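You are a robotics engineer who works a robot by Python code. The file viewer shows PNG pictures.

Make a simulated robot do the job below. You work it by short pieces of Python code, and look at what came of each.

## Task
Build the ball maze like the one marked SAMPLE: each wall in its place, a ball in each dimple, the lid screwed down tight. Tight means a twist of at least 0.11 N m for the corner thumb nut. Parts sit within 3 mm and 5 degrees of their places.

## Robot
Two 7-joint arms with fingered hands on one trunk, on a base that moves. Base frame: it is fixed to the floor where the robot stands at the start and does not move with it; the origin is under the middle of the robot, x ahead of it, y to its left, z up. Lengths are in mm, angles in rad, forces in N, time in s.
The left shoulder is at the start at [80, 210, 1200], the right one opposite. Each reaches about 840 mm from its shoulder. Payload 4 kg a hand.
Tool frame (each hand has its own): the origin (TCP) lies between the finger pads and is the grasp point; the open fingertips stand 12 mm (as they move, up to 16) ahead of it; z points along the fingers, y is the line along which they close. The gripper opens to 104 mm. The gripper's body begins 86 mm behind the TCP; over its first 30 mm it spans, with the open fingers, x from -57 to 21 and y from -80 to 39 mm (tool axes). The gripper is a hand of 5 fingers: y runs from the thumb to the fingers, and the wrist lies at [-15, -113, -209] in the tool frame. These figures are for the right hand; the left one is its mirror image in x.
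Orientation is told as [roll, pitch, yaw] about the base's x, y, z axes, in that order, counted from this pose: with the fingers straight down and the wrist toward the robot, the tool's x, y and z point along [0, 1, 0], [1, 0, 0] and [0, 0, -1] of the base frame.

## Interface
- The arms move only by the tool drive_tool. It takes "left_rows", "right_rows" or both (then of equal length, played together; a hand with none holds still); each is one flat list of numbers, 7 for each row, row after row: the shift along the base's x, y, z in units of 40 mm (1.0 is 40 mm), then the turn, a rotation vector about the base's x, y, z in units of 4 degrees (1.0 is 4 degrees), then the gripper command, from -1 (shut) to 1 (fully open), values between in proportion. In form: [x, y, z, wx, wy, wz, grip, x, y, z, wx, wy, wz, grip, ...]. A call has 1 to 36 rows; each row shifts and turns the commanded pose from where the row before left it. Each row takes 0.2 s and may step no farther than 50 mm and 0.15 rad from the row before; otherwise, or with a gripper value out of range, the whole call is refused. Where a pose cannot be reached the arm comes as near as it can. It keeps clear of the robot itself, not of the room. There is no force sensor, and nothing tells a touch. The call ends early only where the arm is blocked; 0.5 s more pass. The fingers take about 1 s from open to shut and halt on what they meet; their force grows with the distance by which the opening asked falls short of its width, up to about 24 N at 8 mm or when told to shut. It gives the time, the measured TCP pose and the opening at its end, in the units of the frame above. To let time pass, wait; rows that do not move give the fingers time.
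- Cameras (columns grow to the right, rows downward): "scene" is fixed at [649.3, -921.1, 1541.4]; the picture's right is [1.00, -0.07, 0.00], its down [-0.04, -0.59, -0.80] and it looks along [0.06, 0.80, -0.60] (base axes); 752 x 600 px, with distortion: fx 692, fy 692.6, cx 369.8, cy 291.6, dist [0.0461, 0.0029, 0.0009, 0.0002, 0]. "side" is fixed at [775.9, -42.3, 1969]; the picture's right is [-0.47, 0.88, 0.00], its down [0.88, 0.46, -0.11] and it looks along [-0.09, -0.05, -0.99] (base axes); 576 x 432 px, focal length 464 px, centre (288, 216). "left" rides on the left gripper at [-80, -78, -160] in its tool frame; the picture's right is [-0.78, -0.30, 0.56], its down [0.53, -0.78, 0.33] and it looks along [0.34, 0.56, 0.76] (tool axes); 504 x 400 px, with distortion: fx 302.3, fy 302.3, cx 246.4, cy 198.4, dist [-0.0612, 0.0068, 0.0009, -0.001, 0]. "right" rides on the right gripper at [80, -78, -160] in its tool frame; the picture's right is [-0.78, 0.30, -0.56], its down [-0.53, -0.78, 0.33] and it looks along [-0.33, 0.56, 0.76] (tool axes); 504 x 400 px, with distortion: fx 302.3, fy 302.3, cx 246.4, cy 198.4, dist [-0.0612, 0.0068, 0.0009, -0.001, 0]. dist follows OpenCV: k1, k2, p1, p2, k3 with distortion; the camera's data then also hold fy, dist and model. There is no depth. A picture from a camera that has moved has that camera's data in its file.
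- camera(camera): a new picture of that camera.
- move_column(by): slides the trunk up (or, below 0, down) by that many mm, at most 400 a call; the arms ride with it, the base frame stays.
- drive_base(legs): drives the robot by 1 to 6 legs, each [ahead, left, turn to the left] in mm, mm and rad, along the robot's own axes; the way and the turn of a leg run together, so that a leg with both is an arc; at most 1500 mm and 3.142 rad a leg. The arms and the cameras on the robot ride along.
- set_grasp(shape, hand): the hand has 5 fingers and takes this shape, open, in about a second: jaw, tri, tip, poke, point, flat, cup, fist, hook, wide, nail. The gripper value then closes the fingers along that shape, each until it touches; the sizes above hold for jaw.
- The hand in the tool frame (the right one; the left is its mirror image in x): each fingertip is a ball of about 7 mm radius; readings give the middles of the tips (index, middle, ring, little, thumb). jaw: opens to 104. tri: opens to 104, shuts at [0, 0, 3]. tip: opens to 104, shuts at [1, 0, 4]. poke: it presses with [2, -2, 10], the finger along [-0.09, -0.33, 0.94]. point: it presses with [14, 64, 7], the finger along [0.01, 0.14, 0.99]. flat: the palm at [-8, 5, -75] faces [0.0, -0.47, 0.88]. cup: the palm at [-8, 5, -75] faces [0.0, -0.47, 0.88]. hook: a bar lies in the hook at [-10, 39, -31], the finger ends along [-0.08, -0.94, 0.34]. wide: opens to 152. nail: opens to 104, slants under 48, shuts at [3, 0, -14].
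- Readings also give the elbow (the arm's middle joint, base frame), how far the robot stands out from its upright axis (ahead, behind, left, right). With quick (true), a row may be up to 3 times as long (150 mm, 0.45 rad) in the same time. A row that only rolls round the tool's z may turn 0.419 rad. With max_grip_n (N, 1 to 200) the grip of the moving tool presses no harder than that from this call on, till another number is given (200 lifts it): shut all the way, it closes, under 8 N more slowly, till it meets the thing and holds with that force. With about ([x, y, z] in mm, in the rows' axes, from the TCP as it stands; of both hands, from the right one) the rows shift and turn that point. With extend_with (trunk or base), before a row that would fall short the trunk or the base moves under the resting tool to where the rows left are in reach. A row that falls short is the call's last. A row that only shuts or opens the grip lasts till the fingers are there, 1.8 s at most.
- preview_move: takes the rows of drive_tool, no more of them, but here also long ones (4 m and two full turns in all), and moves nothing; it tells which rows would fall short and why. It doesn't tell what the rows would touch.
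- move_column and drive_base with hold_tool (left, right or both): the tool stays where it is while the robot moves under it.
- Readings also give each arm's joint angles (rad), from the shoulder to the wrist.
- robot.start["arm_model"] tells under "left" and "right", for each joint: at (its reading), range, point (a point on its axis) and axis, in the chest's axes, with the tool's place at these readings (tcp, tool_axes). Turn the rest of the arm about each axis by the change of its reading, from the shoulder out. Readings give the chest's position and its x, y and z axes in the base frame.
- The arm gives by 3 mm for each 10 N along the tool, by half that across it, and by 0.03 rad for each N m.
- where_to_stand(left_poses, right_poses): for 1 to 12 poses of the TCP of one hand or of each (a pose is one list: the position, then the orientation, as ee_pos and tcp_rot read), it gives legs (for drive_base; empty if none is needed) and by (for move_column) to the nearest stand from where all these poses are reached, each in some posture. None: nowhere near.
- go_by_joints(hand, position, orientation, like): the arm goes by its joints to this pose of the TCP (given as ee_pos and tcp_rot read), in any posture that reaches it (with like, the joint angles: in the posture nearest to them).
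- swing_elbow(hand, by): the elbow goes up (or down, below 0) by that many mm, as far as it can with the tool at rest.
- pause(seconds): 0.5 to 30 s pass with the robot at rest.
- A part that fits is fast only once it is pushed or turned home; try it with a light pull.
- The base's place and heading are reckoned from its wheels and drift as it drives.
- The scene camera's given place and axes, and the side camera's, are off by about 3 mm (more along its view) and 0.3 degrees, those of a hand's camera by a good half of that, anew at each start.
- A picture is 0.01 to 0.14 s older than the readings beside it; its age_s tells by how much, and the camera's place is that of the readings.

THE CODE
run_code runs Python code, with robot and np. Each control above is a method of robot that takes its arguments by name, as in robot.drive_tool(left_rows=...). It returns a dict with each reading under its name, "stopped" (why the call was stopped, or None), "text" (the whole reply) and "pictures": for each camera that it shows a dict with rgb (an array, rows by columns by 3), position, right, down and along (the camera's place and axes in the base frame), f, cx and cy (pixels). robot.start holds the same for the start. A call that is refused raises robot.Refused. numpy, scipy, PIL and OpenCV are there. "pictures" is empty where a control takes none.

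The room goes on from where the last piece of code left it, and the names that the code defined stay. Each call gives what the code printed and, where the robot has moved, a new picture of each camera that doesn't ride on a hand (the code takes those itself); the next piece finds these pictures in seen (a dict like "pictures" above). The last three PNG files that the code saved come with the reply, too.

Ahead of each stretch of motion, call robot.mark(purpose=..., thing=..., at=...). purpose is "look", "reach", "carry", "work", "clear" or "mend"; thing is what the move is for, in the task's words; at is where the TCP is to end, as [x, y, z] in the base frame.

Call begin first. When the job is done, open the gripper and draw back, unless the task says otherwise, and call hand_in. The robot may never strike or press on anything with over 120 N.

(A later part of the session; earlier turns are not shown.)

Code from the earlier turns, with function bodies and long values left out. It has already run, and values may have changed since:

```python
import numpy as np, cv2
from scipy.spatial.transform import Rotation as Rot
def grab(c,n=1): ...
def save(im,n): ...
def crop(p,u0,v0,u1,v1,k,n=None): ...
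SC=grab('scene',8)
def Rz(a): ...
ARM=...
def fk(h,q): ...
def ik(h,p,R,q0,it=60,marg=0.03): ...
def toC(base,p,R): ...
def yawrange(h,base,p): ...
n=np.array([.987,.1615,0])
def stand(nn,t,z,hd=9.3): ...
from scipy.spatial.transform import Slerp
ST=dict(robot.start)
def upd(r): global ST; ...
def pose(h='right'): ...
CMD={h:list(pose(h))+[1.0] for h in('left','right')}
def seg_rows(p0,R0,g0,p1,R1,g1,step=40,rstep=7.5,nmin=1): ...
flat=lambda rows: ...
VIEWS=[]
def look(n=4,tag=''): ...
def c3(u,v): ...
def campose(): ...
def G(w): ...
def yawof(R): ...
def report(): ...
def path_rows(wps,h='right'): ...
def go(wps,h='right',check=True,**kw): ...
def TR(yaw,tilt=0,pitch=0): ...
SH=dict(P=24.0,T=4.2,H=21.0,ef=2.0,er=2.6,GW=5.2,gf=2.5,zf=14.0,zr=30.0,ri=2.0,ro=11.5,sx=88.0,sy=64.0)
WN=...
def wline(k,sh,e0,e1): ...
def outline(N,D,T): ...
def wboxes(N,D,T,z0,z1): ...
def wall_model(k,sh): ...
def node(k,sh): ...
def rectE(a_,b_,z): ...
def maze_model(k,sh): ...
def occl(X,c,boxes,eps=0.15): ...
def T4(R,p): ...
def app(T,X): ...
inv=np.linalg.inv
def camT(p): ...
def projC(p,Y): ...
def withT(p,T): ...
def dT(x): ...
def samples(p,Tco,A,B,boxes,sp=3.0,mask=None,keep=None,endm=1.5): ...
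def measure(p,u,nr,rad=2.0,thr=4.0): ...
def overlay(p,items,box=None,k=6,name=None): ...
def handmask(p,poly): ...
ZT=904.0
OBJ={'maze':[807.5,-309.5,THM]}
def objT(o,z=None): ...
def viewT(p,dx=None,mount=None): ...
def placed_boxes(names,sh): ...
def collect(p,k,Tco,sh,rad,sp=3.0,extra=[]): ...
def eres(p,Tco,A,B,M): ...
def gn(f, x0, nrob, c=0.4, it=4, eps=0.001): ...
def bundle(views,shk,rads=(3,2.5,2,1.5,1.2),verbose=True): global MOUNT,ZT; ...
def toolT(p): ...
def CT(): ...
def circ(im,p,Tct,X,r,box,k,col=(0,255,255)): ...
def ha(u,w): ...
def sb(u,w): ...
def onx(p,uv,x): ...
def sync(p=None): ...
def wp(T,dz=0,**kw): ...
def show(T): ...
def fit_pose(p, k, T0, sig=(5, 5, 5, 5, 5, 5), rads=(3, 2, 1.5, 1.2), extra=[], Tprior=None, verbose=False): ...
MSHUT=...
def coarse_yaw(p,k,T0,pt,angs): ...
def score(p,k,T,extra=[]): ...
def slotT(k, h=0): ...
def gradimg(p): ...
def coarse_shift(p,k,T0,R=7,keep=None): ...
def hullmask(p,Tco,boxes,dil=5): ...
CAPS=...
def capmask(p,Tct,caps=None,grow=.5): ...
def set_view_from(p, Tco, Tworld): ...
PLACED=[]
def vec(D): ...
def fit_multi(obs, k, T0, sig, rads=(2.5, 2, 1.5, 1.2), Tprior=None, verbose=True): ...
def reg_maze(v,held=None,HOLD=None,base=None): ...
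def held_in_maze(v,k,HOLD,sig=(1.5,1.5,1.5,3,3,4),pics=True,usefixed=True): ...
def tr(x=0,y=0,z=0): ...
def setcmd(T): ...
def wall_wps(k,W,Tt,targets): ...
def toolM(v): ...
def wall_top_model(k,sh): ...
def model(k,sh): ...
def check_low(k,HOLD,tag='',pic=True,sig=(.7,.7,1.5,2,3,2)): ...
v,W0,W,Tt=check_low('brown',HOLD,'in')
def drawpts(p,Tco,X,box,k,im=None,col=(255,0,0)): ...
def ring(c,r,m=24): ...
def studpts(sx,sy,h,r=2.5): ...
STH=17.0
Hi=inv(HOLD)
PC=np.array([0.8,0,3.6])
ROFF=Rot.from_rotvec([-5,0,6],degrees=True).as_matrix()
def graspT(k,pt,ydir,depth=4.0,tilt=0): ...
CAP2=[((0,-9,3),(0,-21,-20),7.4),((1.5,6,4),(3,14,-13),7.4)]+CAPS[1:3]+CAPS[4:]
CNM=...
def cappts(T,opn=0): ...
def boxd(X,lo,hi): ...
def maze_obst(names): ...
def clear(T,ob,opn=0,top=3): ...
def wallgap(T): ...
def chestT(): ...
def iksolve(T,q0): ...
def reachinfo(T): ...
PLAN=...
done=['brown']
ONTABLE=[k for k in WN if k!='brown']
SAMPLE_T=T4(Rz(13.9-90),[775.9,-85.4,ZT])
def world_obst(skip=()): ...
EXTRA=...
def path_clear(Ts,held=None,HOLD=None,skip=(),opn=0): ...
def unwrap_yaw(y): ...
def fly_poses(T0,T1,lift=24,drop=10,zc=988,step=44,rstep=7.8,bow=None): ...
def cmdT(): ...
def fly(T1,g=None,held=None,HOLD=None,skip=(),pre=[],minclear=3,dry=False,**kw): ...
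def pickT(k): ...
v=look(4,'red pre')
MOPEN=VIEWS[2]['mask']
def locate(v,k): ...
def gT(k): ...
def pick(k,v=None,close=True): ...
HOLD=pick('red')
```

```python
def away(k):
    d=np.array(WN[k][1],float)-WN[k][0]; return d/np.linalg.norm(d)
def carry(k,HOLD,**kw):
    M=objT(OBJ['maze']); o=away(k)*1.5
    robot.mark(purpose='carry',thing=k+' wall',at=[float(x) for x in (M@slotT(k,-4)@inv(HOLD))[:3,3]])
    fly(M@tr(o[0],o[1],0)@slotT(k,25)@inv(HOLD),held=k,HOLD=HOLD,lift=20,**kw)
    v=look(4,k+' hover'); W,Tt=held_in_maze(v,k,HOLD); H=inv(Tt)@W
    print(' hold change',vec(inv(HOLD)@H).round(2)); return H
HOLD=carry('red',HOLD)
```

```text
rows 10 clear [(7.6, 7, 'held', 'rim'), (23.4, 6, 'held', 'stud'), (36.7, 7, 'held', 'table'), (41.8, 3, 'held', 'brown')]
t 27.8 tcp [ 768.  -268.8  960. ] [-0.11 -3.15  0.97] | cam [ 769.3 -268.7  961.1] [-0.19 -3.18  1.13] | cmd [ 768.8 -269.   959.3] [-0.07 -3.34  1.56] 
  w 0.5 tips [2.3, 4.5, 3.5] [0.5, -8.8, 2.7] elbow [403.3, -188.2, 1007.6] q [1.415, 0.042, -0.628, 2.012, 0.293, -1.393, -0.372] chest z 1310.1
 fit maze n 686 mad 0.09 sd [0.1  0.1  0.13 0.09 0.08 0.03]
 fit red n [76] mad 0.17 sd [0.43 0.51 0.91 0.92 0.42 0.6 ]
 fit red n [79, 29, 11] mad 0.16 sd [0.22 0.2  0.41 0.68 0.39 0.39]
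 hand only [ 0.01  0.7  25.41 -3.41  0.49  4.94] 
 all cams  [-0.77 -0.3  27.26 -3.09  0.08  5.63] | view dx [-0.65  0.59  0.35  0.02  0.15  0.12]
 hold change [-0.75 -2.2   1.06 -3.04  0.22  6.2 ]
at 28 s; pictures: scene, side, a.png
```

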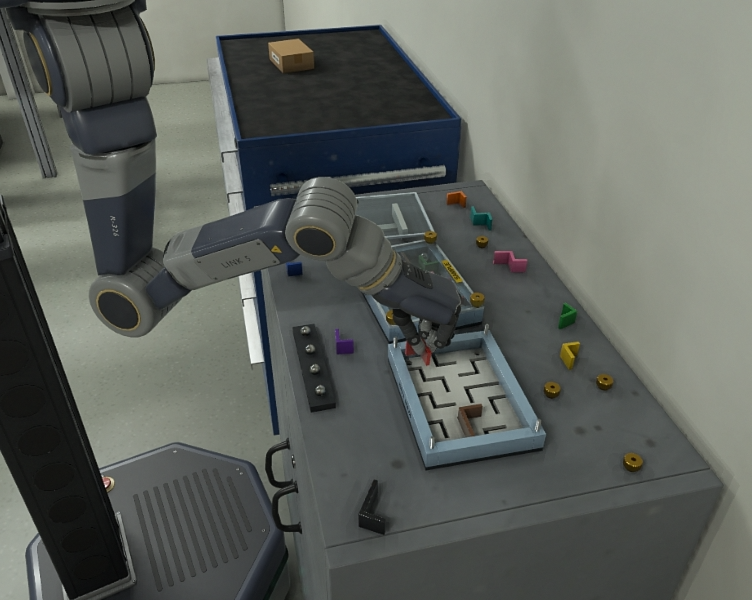

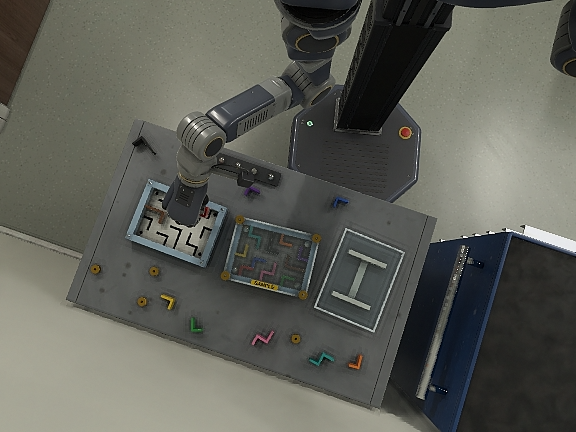

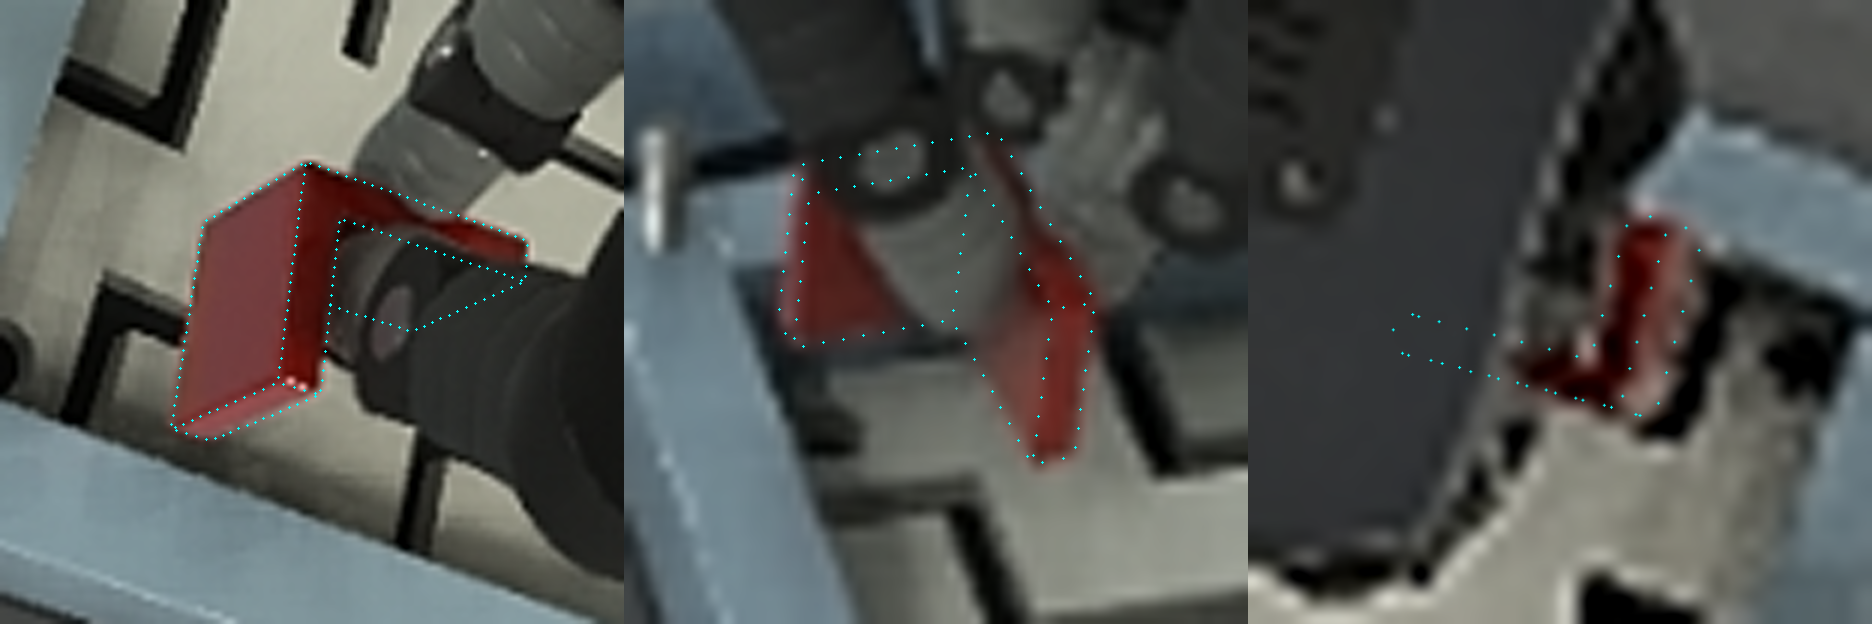

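```python
def pinch_in_wall(H): return app(inv(H),PC).round(2)
print(pinch_in_wall(HOLD))
def lower(k,HOLD,h=2.6):
    Tt=toolM(VIEWS[-1]); o=away(k)
    go(wall_wps(k,Tt@HOLD,Tt,[(o[0]*1.6,o[1]*1.6,20,12),(o[0]*.7,o[1]*.7,h,9)])); report()
    return check_low(k,HOLD,'low')
def check_low(k,HOLD,tag='',pic=True,sig=(.7,.7,1.0,2,3,3)):
    v=look(4,k+' '+tag); reg_maze(v,k,HOLD); Tt=toolM(v); W0=Tt@HOLD
    vv=dict(v); vv['mask']=MSHUT; ob=model('maze',SH)[2]+placed_boxes(PLACED,SH); obs=[(vv,v['Tm'],1.0,[])]
    W=fit_multi(obs,k+'^',W0,sig,rads=(2,1.5,1.2),verbose=False)
    s=grab('scene',6); s.update(fixed=True,dx=SC['dx']); Tcf=inv(viewT(s))@objT(OBJ['maze']); s['mask']=capmask(s,Tcf@Tt)
    W2=fit_multi(obs+[(s,Tcf,.6,ob)],k+'^',W,sig,rads=(1.5,1.2),Tprior=W0,verbose=False)
    S=inv(slotT(k)); print(' by hold',vec(S@W0).round(2),'\n top edges',vec(S@W).round(2),'\n +scene   ',vec(S@W2).round(2))
    if pic:
        X=np.mean(model(k,SH)[0],0); c=projC(v,app(v['Tm']@W0,X)).round().astype(int); box=(c[0]-50,c[1]-50,c[0]+50,c[1]+50)
        c=projC(s,app(Tcf@W0,X)).round().astype(int); box2=(c[0]-25,c[1]-25,c[0]+25,c[1]+25)
        save(np.hstack([overlay(v,[(v['Tm']@W0,model(k,SH))],box,6),crop(v,*box,6),overlay(s,[(Tcf@W0,model(k,SH))],box2,12)]),'a.png')
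    return v,W0,W2,Tt
v,W0,W,Tt=lower('red',HOLD)
```

```text
[13.78  1.27 17.42]
t 28.6 tcp [ 766.6 -268.4  936.4] [ 0.46 -6.07 -5.1 ] | cam [ 768.3 -270.4  937.3] [ 0.51 -6.23 -5.05] | cmd [ 767.7 -270.2  936.1] [ 0.18 -6.38 -4.66] 
  w 1.0 tips [4.0, 5.4, 4.5] [2.2, -9.4, 2.5] elbow [384.8, -152.0, 1013.3] q [1.421, -0.094, -0.6, 1.997, 0.22, -1.215, -0.37] chest z 1310.4
 fit maze n 574 mad 0.11 sd [0.11 0.15 0.21 0.11 0.08 0.04]
 by hold [-0.27  0.81  5.56 -0.19  0.22 -0.51] 
 top edges [-0.76  1.08  5.13 -1.1  -0.03 -1.61] 
 +scene    [-0.74  1.16  5.03 -1.    0.05 -1.5 ]
at 29 s; pictures: scene, side, a.png
```

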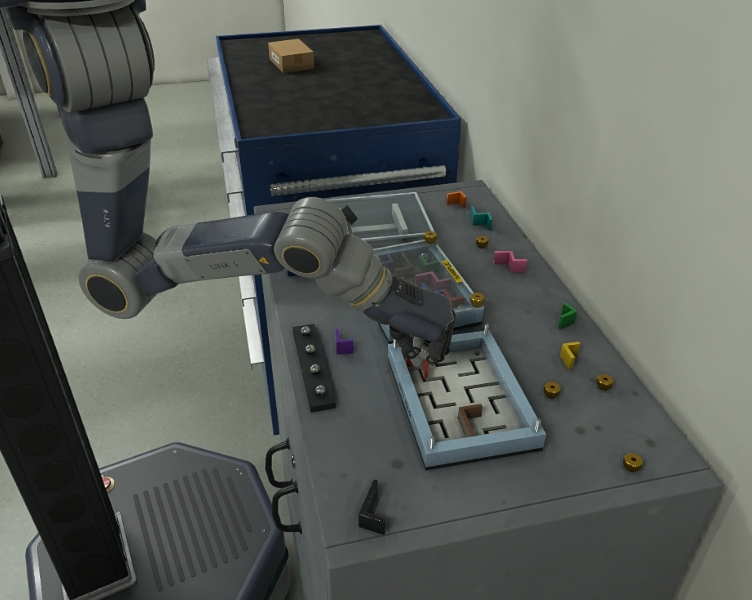

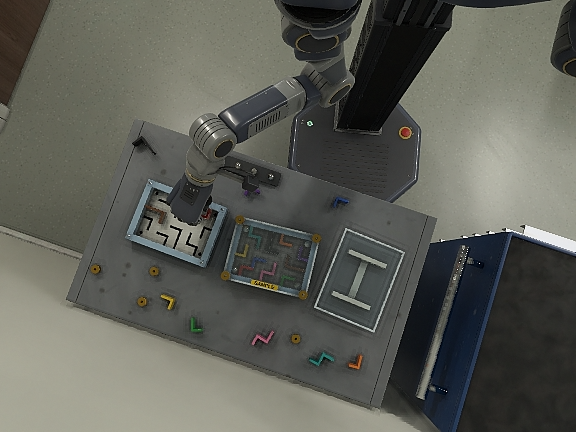

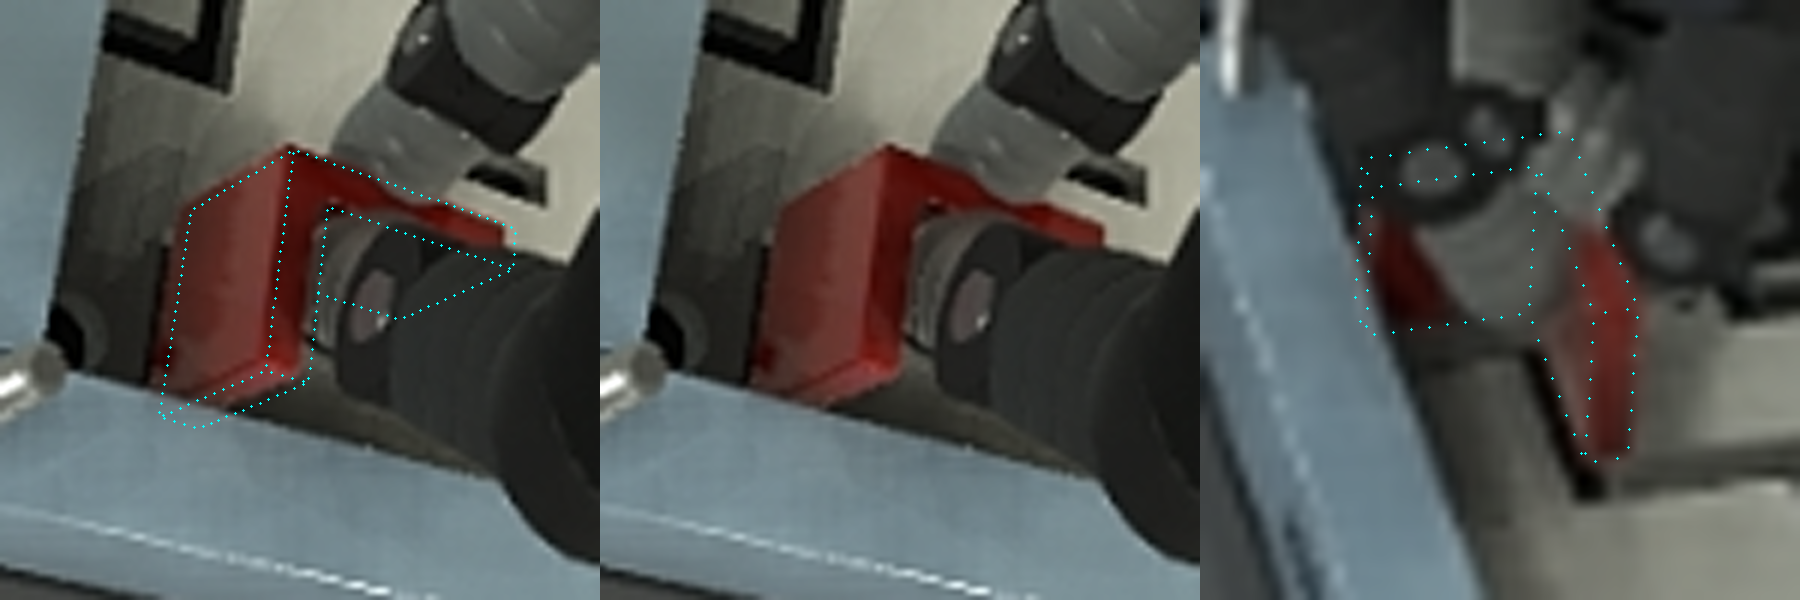

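```python
for q in VIEWS[-2:]: print(q['tag'],q['dx'].round(2),(objT(OBJ['maze'])@toolM(q))[:3,3].round(2),q['tcp'],q['tips'][[0,4]].tolist())
save(np.hstack([overlay(q,[(q['Tm'],model('maze',SH))],(130,110,340,400),4) for q in VIEWS[-2:]]),'a.png')
```

```text
red hover [-0.65  0.59  0.35  0.02  0.15  0.12] [ 769.09 -268.94  960.55] [ 768.  -268.8  960. ] [[2.3, 4.5, 3.5], [0.5, -8.8, 2.7]]
red low [ 0.07 -1.06 -1.59 -0.19  0.14 -0.  ] [ 767.69 -270.01  938.98] [ 766.6 -268.4  936.4] [[4.0, 5.4, 4.5], [2.2, -9.4, 2.5]]
at 29 s; pictures: a.png
```

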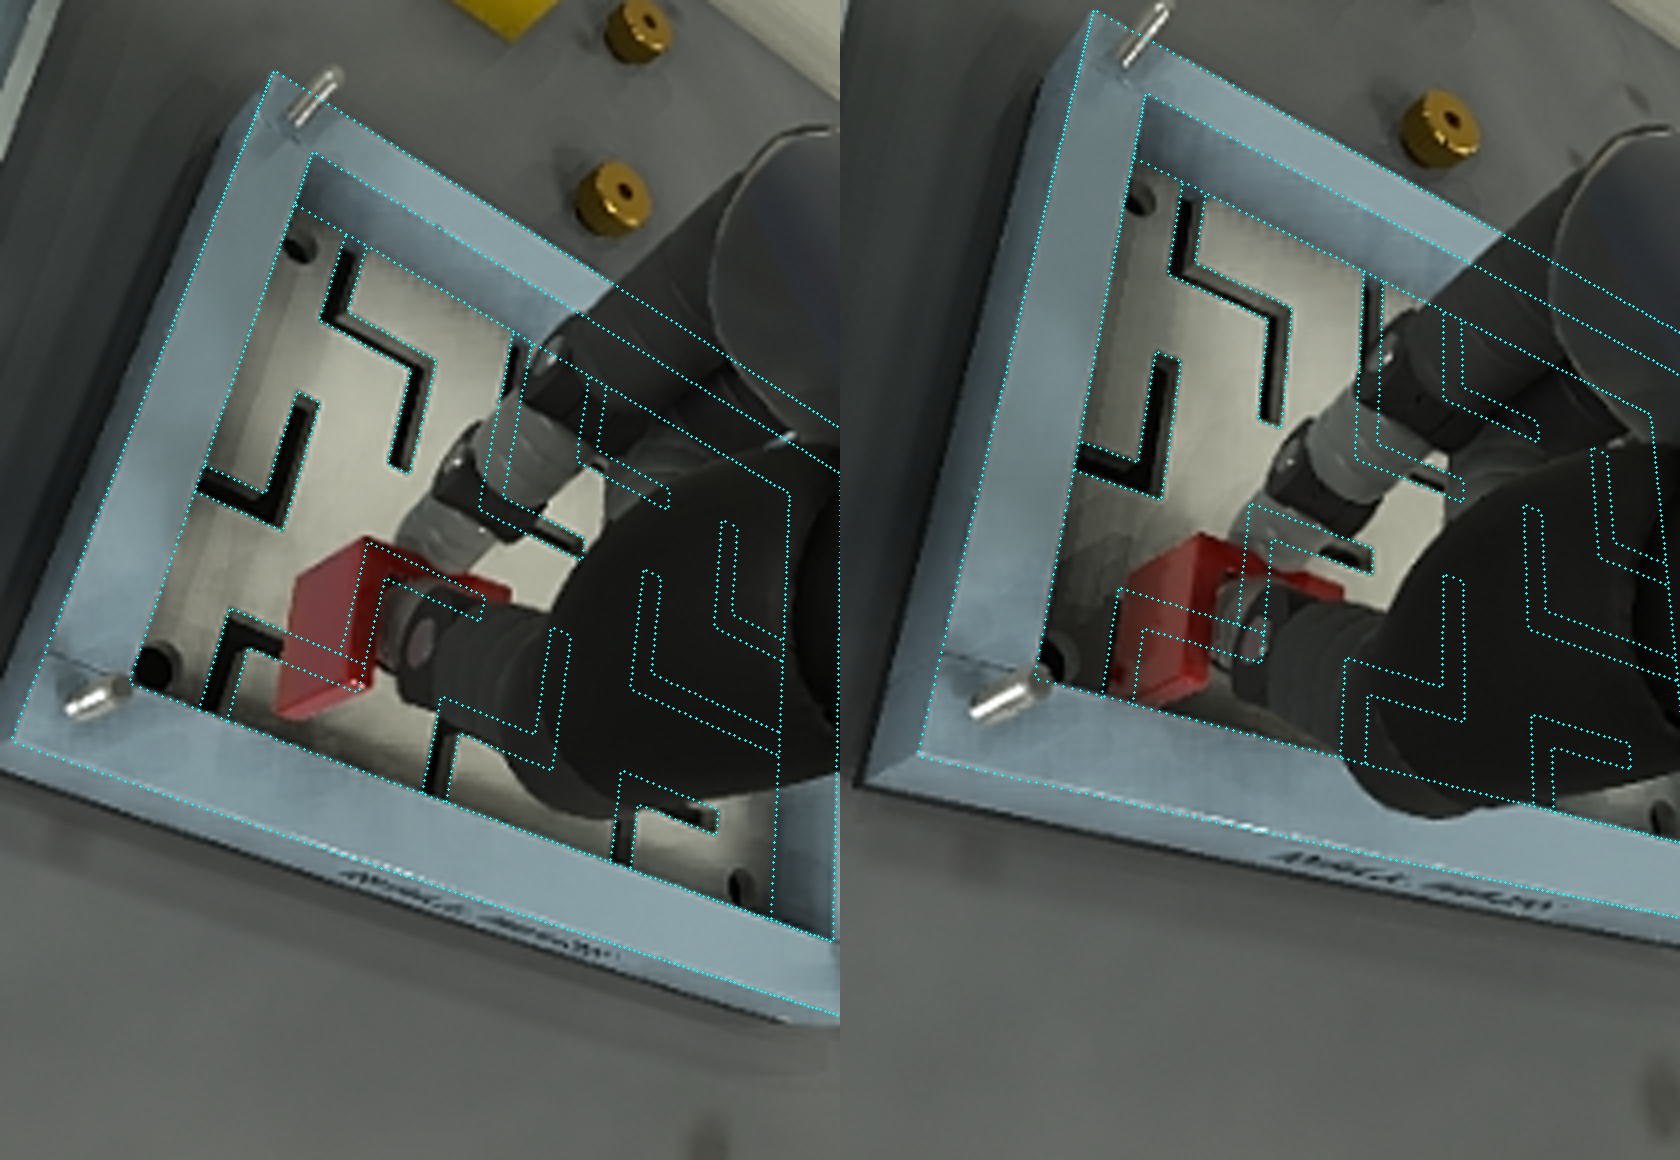

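```python
def top_hold(v,k,H0,sig=(1.2,1.2,.7,2,3,3)):
    vv=dict(v); vv['mask']=MSHUT
    Tt=toolM(v); return inv(Tt)@fit_multi([(vv,v['Tm'],1.0,[])],k+'^',Tt@H0,sig,rads=(2.5,2,1.5,1.2),verbose=False)
REF={}
def set_ref(v,k,H): REF.update(k=k,H=H,Ht=top_hold(v,k,H),v=v)
def track(v):
    Ht=top_hold(v,REF['k'],REF['Ht']); return Ht@inv(REF['Ht'])@REF['H']
set_ref(VIEWS[-2],'red',HOLD); print('top-edge bias',vec(inv(HOLD)@REF['Ht']).round(2))
H2=track(VIEWS[-1]); print('moved in hand',vec(inv(HOLD)@H2).round(2),'wall',vec(inv(slotT('red'))@Tt@H2).round(2))
def check_low(k,tag='',pic=True):
    v=look(4,k+' '+tag); reg_maze(v,k,REF['H']); Tt=toolM(v); H=track(v); W=Tt@H; S=inv(slotT(k))
    print(' by hold',vec(S@Tt@REF['H']).round(2),'\n tracked',vec(S@W).round(2))
    if pic:
        s=grab('scene',4); s.update(fixed=True,dx=SC['dx']); Tcf=inv(viewT(s))@objT(OBJ['maze'])
        X=np.mean(model(k,SH)[0],0); c=projC(v,app(v['Tm']@W,X)).round().astype(int); box=(c[0]-50,c[1]-50,c[0]+50,c[1]+50)
        c=projC(s,app(Tcf@W,X)).round().astype(int); box2=(c[0]-25,c[1]-25,c[0]+25,c[1]+25)
        save(np.hstack([overlay(v,[(v['Tm']@W,model(k,SH))],box,6),crop(v,*box,6),overlay(s,[(Tcf@W,model(k,SH))],box2,12)]),'a.png')
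    return W,Tt
go(wall_wps('red',Tt@H2,Tt,[(0,0.1,1.0,3)])); report()
W,Tt=check_low('red','mouth')
```

```text
top-edge bias [ 0.   -0.01 -0.01 -0.14  0.01  0.  ]
moved in hand [-0.75  0.26 -0.2  -0.52  0.08 -0.95] wall [-1.02  1.07  5.36 -0.72  0.3  -1.46]
t 29.9 tcp [ 766.4 -270.5  932.6] [ 0.06 -7.1  -3.72] | cam [ 765.1 -271.4  931.9] [ 0.12 -7.16 -3.67] | cmd [ 767.  -271.   934.7] [ 0.21 -6.91 -3.72] 
  w 0.7 tips [4.0, 5.4, 4.5] [2.2, -9.4, 2.5] elbow [379.4, -145.7, 1015.6] q [1.428, -0.119, -0.579, 1.99, 0.251, -1.185, -0.44] chest z 1310.4
 fit maze n 541 mad 0.1 sd [0.12 0.17 0.22 0.11 0.08 0.04]
 by hold [ 0.55 -0.43 -0.4   0.61 -0.36  0.88] 
 tracked [-0.69  0.44 -0.41  0.01  2.79 -0.74]
at 30 s; pictures: scene, side, a.png
```

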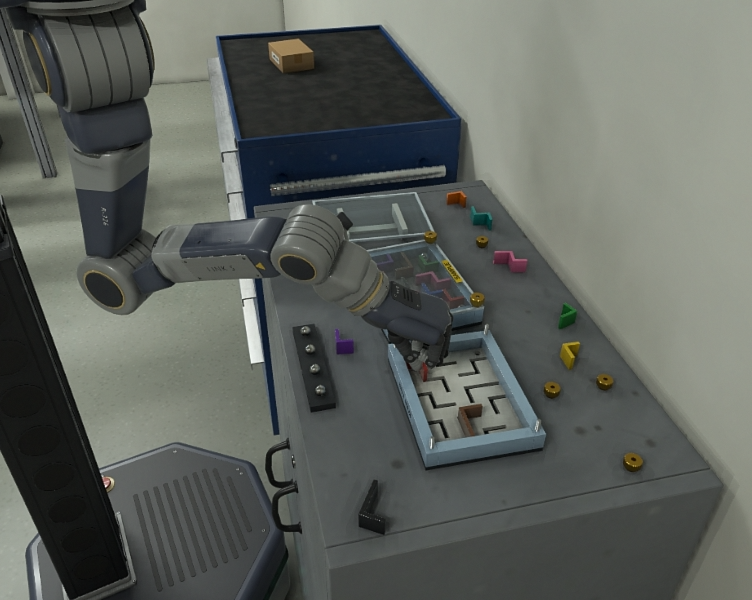

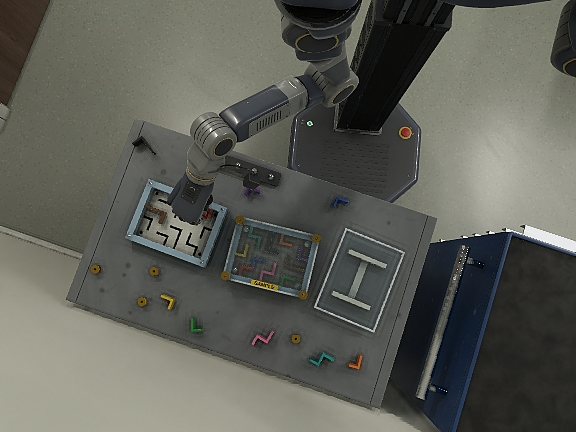

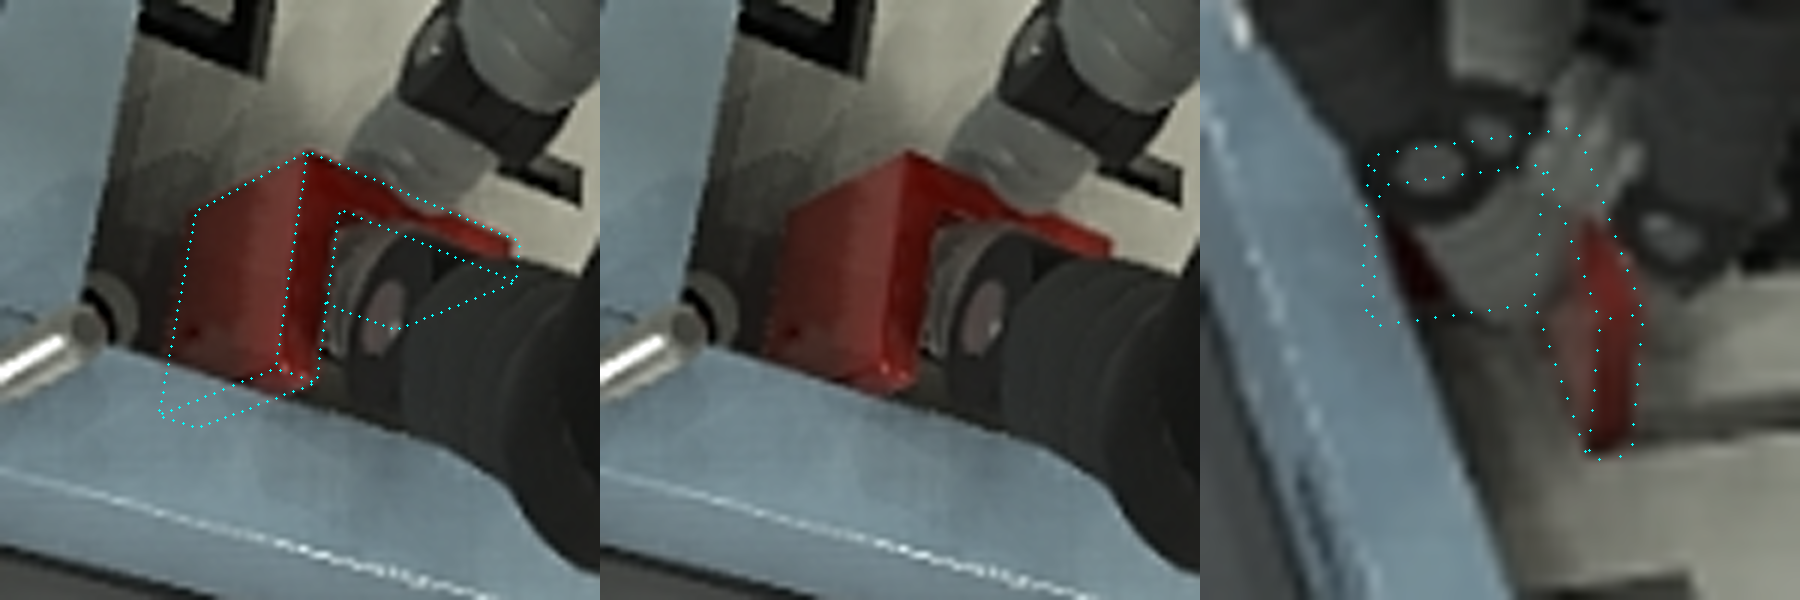

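```python
robot.mark(purpose='work',thing='red wall',at=[767,-271,929])
go(wall_wps('red',W,Tt,[(0.2,0,-0.2,3),(0.1,0,-1.8,3)])); report()
W,Tt=check_low('red','in1')
```

```text
t 30.6 tcp [ 765.5 -267.7  931.9] [-2.52 -7.62 -2.35] | cam [ 765.5 -269.3  930.7] [-2.57 -7.61 -2.19] | cmd [ 766.3 -270.5  932.6] [-2.82 -7.55 -2.67] 
  w 0.0 tips [2.2, 6.1, 3.4] [0.7, -9.4, 3.0] elbow [373.9, -141.6, 1014.1] q [1.414, -0.14, -0.581, 1.998, 0.22, -1.157, -0.469] chest z 1309.2
 fit maze n 544 mad 0.1 sd [0.12 0.17 0.21 0.11 0.07 0.04]
 by hold [ 0.79 -1.07 -1.14  0.58 -2.98  1.94] 
 tracked [ 0.83 -0.32 -0.96  0.82  0.44 -0.23]
at 31 s; pictures: scene, side, a.png
```

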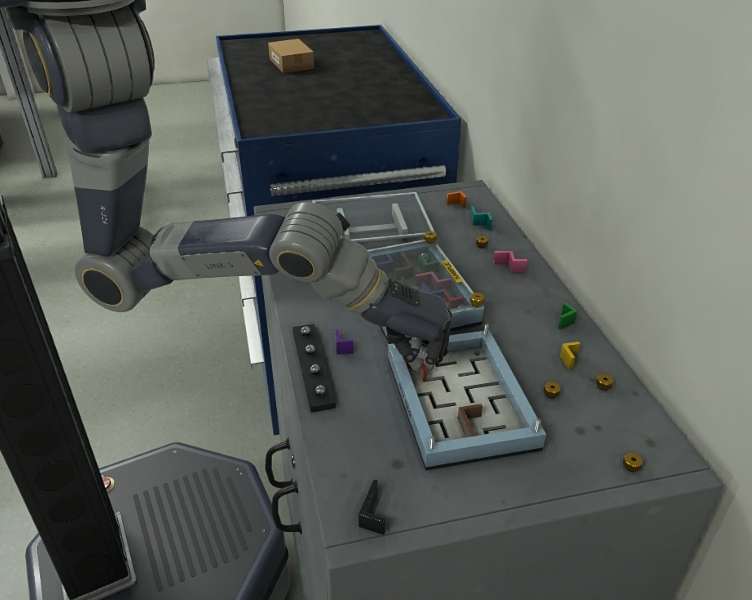

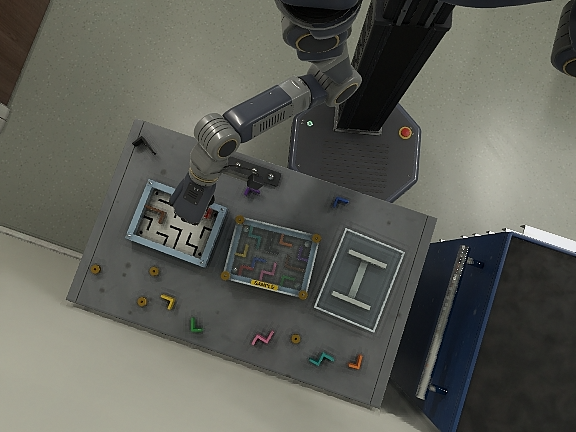

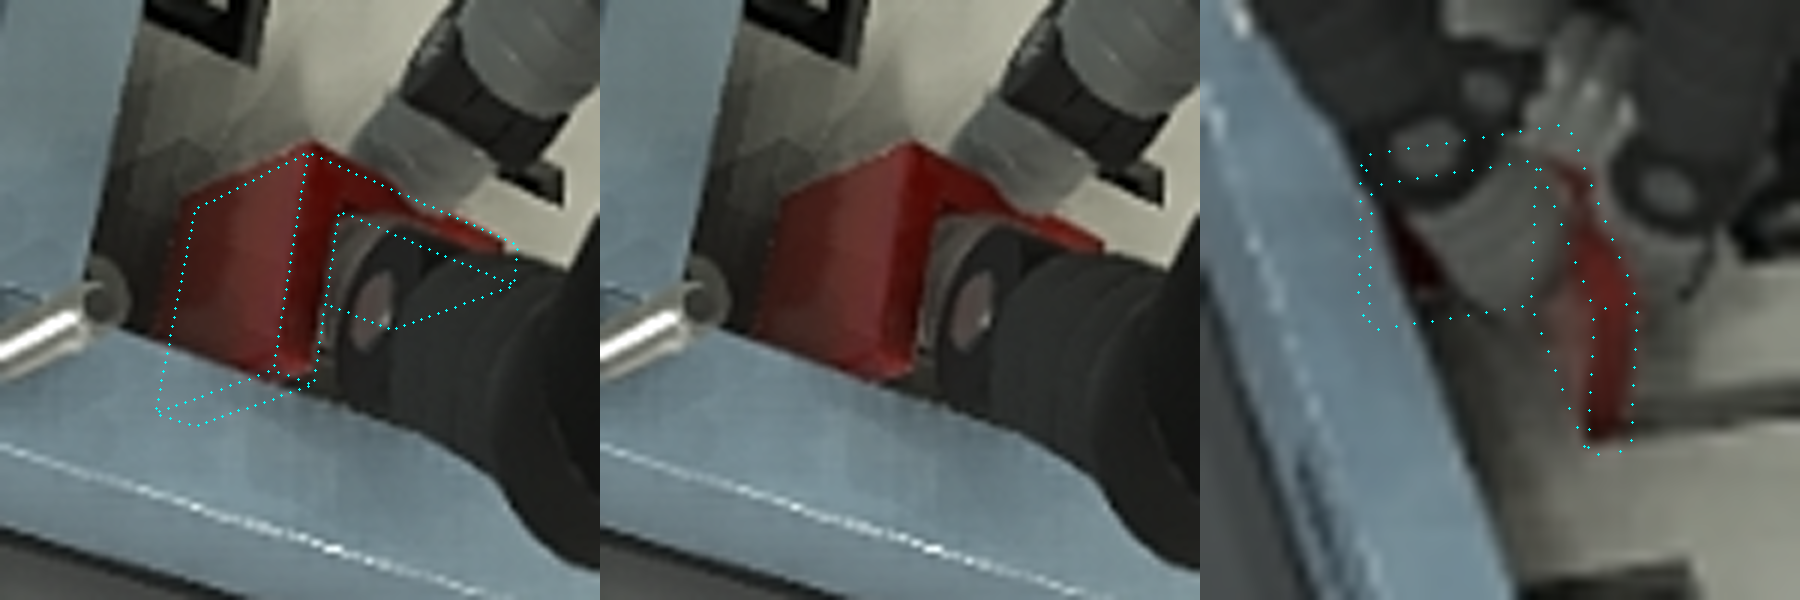

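```python
def score_obs(obs,k,W):
    A,B,bx=model(k,SH); tot=[]
    for p,Tcf,wt,ob in obs:
        I,t,u,nr=samples(p,Tcf@W,A,B,bx,2.0,p.get('mask'))
        if len(I)==0: continue
        if ob: ok=~occl(app(W,A[I]+(B[I]-A[I])*t[:,None]),inv(Tcf)[:3,3],ob); u=u[ok];nr=nr[ok]
        if len(u)==0: continue
        off,w=measure(p,u,nr,1.5); tot+=list(np.sqrt(w)*np.exp(-(off/.45)**2/2))
    return float(np.mean(tot))
def floor_ob(): return [(np.array([-100,-80,0]),np.array([100,80,SH['zf']-.5]))]
def robust(v,k,H0,N=24,scene=True,seed=0,pic=True,sig=(1.5,1.2,1.2,4,8,6)):
    Tt=toolM(v); vv=dict(v); vv['mask']=MSHUT; ob=model('maze',SH)[2]+placed_boxes(PLACED,SH)+floor_ob(); obs=[(vv,v['Tm'],1.0,ob)]
    s=grab('scene',6); s.update(fixed=True,dx=SC['dx']); Tcf=inv(viewT(s))@objT(OBJ['maze']); s['mask']=capmask(s,Tcf@Tt)
    if scene: obs.append((s,Tcf,.6,ob))
    rng=np.random.default_rng(seed); c=app(inv(H0),PC); res=[]
    for i in range(N):
        x=rng.normal(size=6)*np.array([1,.7,.7,1.5,3.5,2.5])*(i>0)
        W0=Tt@H0@tr(*c)@dT(x)@tr(*-c)
        W=fit_multi(obs,k,W0,sig,rads=(2.5,1.5,1.2),Tprior=Tt@H0,verbose=False); res.append((score_obs(obs,k,W),W))
    res.sort(key=lambda z:-z[0])
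    for sc,W in res[:4]: print('  ',round(sc,3),vec(inv(slotT(k))@W).round(2))
    W=res[0][1]
    if pic:
        X=np.mean(model(k,SH)[0],0); c=projC(v,app(v['Tm']@W,X)).round().astype(int); box=(c[0]-42,c[1]-42,c[0]+42,c[1]+42)
        c=projC(s,app(Tcf@W,X)).round().astype(int); box2=(c[0]-21,c[1]-21,c[0]+21,c[1]+21)
        br=lambda im:(255*(im/255.)**.6).astype(np.uint8)
        save(br(np.vstack([np.hstack([overlay(v,[(v['Tm']@W,model(k,SH))],box,8),overlay(s,[(Tcf@W,model(k,SH))],box2,16)]),np.hstack([overlay(v,[(v['Tm'],model('maze',SH))],box,8),crop(s,*box2,16)])])),'a.png')
    return W,Tt
W,Tt=robust(VIEWS[-1],'red',inv(Tt)@W)
```

```text
0.734 [-1.23  0.05 -0.25 -1.05  4.77 -1.57]
   0.734 [-1.2   0.06 -0.3  -1.18  4.76 -1.67]
   0.734 [-1.2   0.06 -0.29 -1.18  4.75 -1.67]
   0.733 [-1.2   0.06 -0.29 -1.13  4.76 -1.67]
at 31 s; pictures: a.png
```

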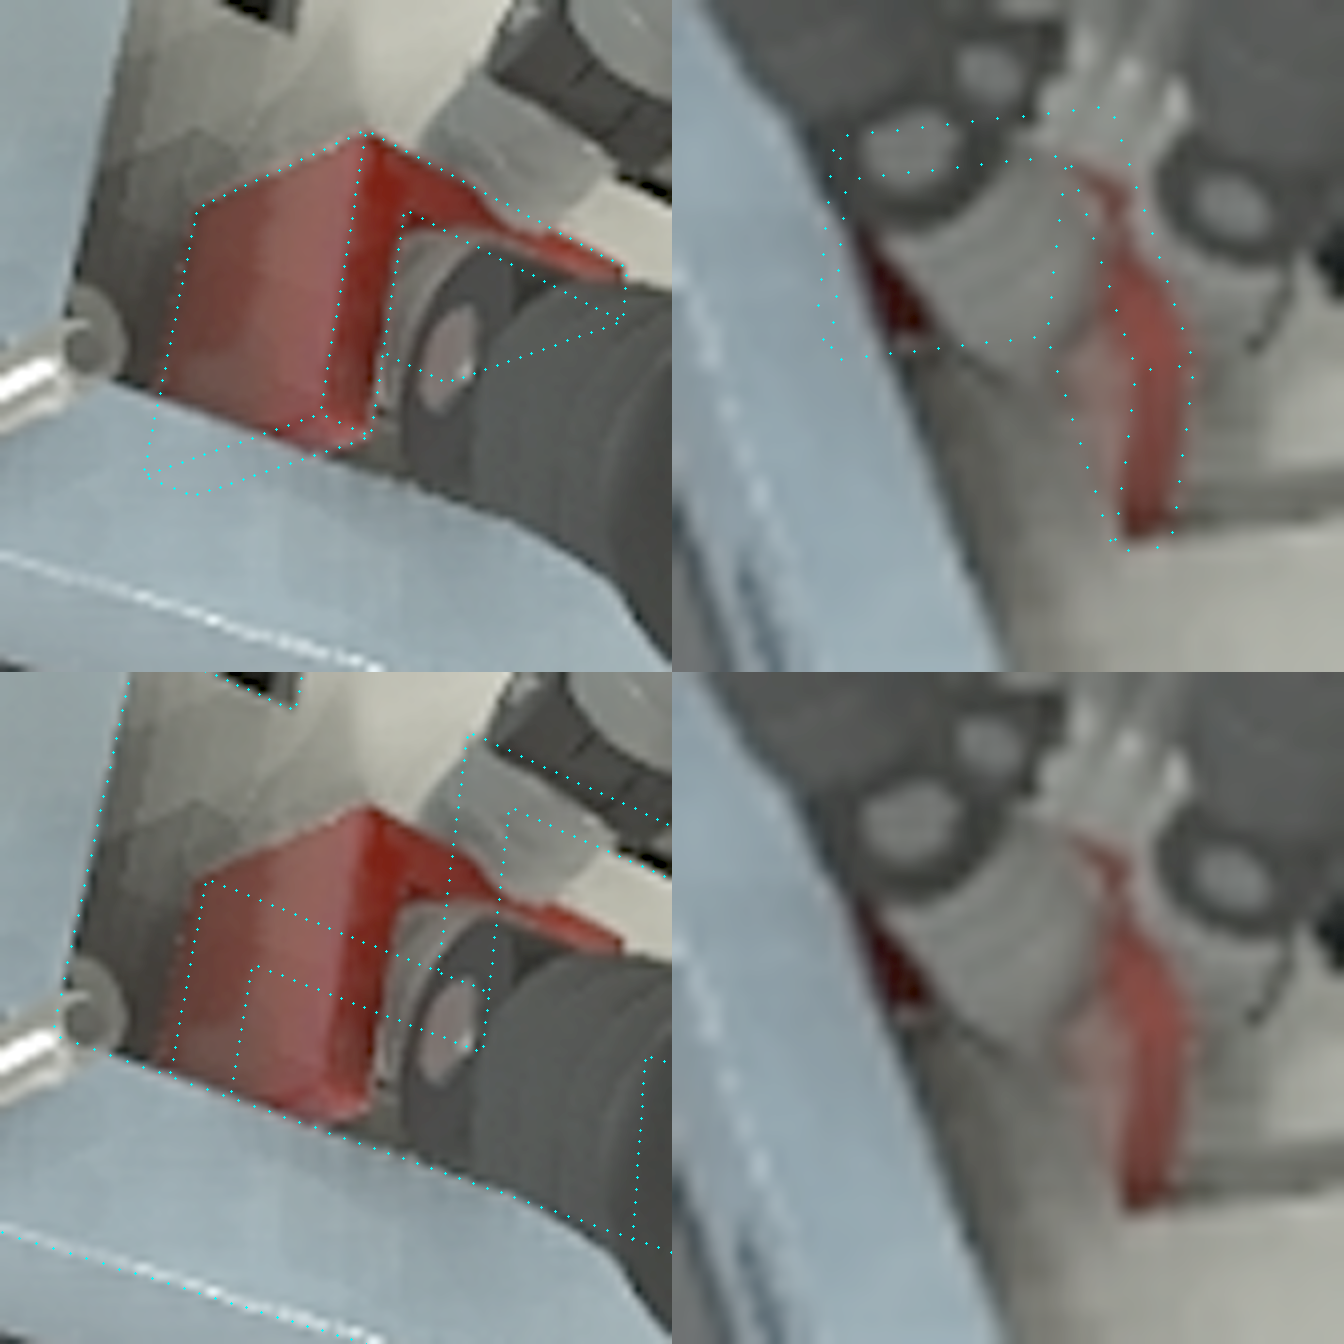

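```python
robot.mark(purpose='mend',thing='red wall',at=[767,-271,934])
Hn=inv(Tt)@W
wps=wall_wps('red',W,Tt,[(0.1,0,2.2,5)]); wps=[wp(tr(0,0,2.5)@cmdT())]+wps
go(wps); report()
v=look(4,'red up'); reg_maze(v,'red',Hn); print(vec(inv(slotT('red'))@toolM(v)@Hn).round(2))
upd(robot.pause(seconds=0.6))
v=look(4,'red up2'); reg_maze(v,'red',Hn); print(vec(inv(slotT('red'))@toolM(v)@Hn).round(2))
W,Tt=robust(v,'red',Hn,N=12)
```

```text
t 31.4 tcp [ 763.5 -268.9  934.7] [-7.1  -9.22  0.  ] | cam [ 765.2 -269.3  935.3] [-7.08 -9.35 -0.05] | cmd [ 766.  -269.5  936.8] [-7.26 -9.27 -0.14] 
  w 0.0 tips [2.2, 6.1, 3.4] [3.2, -9.1, 2.9] elbow [370.7, -124.5, 1018.5] q [1.449, -0.195, -0.623, 2.021, 0.169, -1.093, -0.548] chest z 1310.4
 fit maze n 553 mad 0.1 sd [0.12 0.13 0.13 0.07 0.06 0.04]
[ 0.11 -0.93  0.75  0.11  0.11  0.04]
 fit maze n 560 mad 0.1 sd [0.13 0.12 0.13 0.07 0.06 0.04]
[ 0.07 -0.56  0.78  0.09  0.02  0.06]
   0.73 [-1.25  0.41  0.21 -0.37 -3.08 -7.12]
   0.665 [-1.86  0.13  0.78  3.71 -3.09 -4.26]
   0.545 [-2.32  0.    1.2  -0.13  9.13 -6.07]
   0.45 [ 0.12 -0.74  1.93  0.19  1.07 -5.08]
at 32 s; pictures: scene, side, a.png
```

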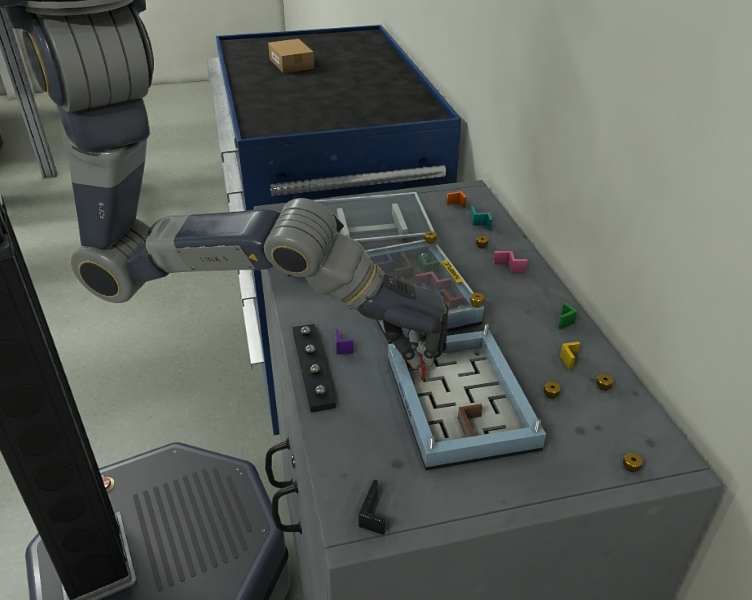

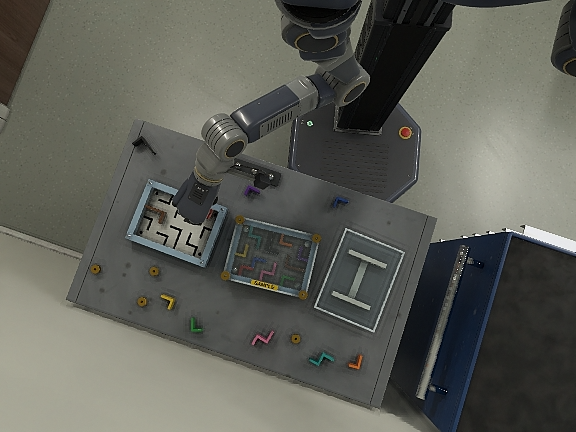

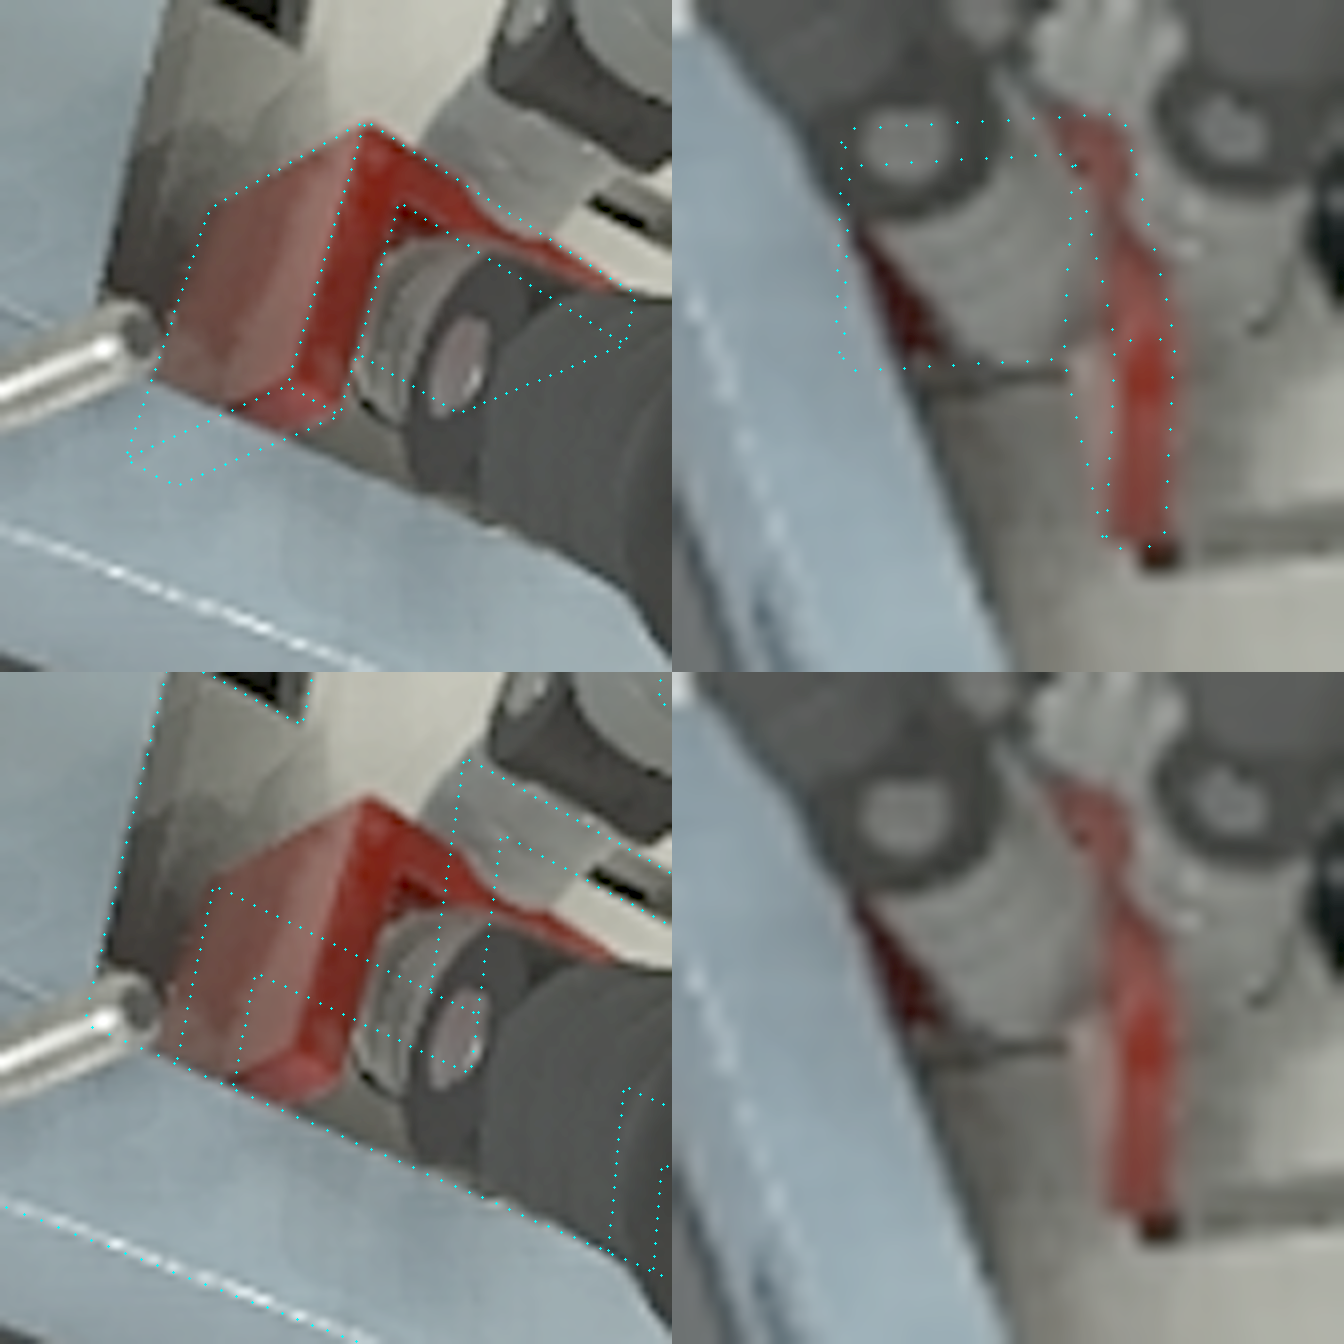

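```python
qs=[VIEWS[4],VIEWS[5],VIEWS[8]]+VIEWS[-7:]
qs=qs[:2]+qs[3:]
ims=[]
for q in qs:
    im=(255*(crop(q,200,212,280,302,6)/255.)**.6).astype(np.uint8)
    for x in range(0,480,60): cv2.line(im,(x,0),(x,540),(0,255,255),1)
    for y in range(0,540,60): cv2.line(im,(0,y),(480,y),(0,255,255),1)
    cv2.putText(im,q['tag'],(5,20),0,.7,(255,255,0),2); ims.append(im)
save(np.vstack([np.hstack(ims[i:i+3]) for i in(0,3,6)]),'a.png')
```

```text
at 32 s; pictures: a.png
```

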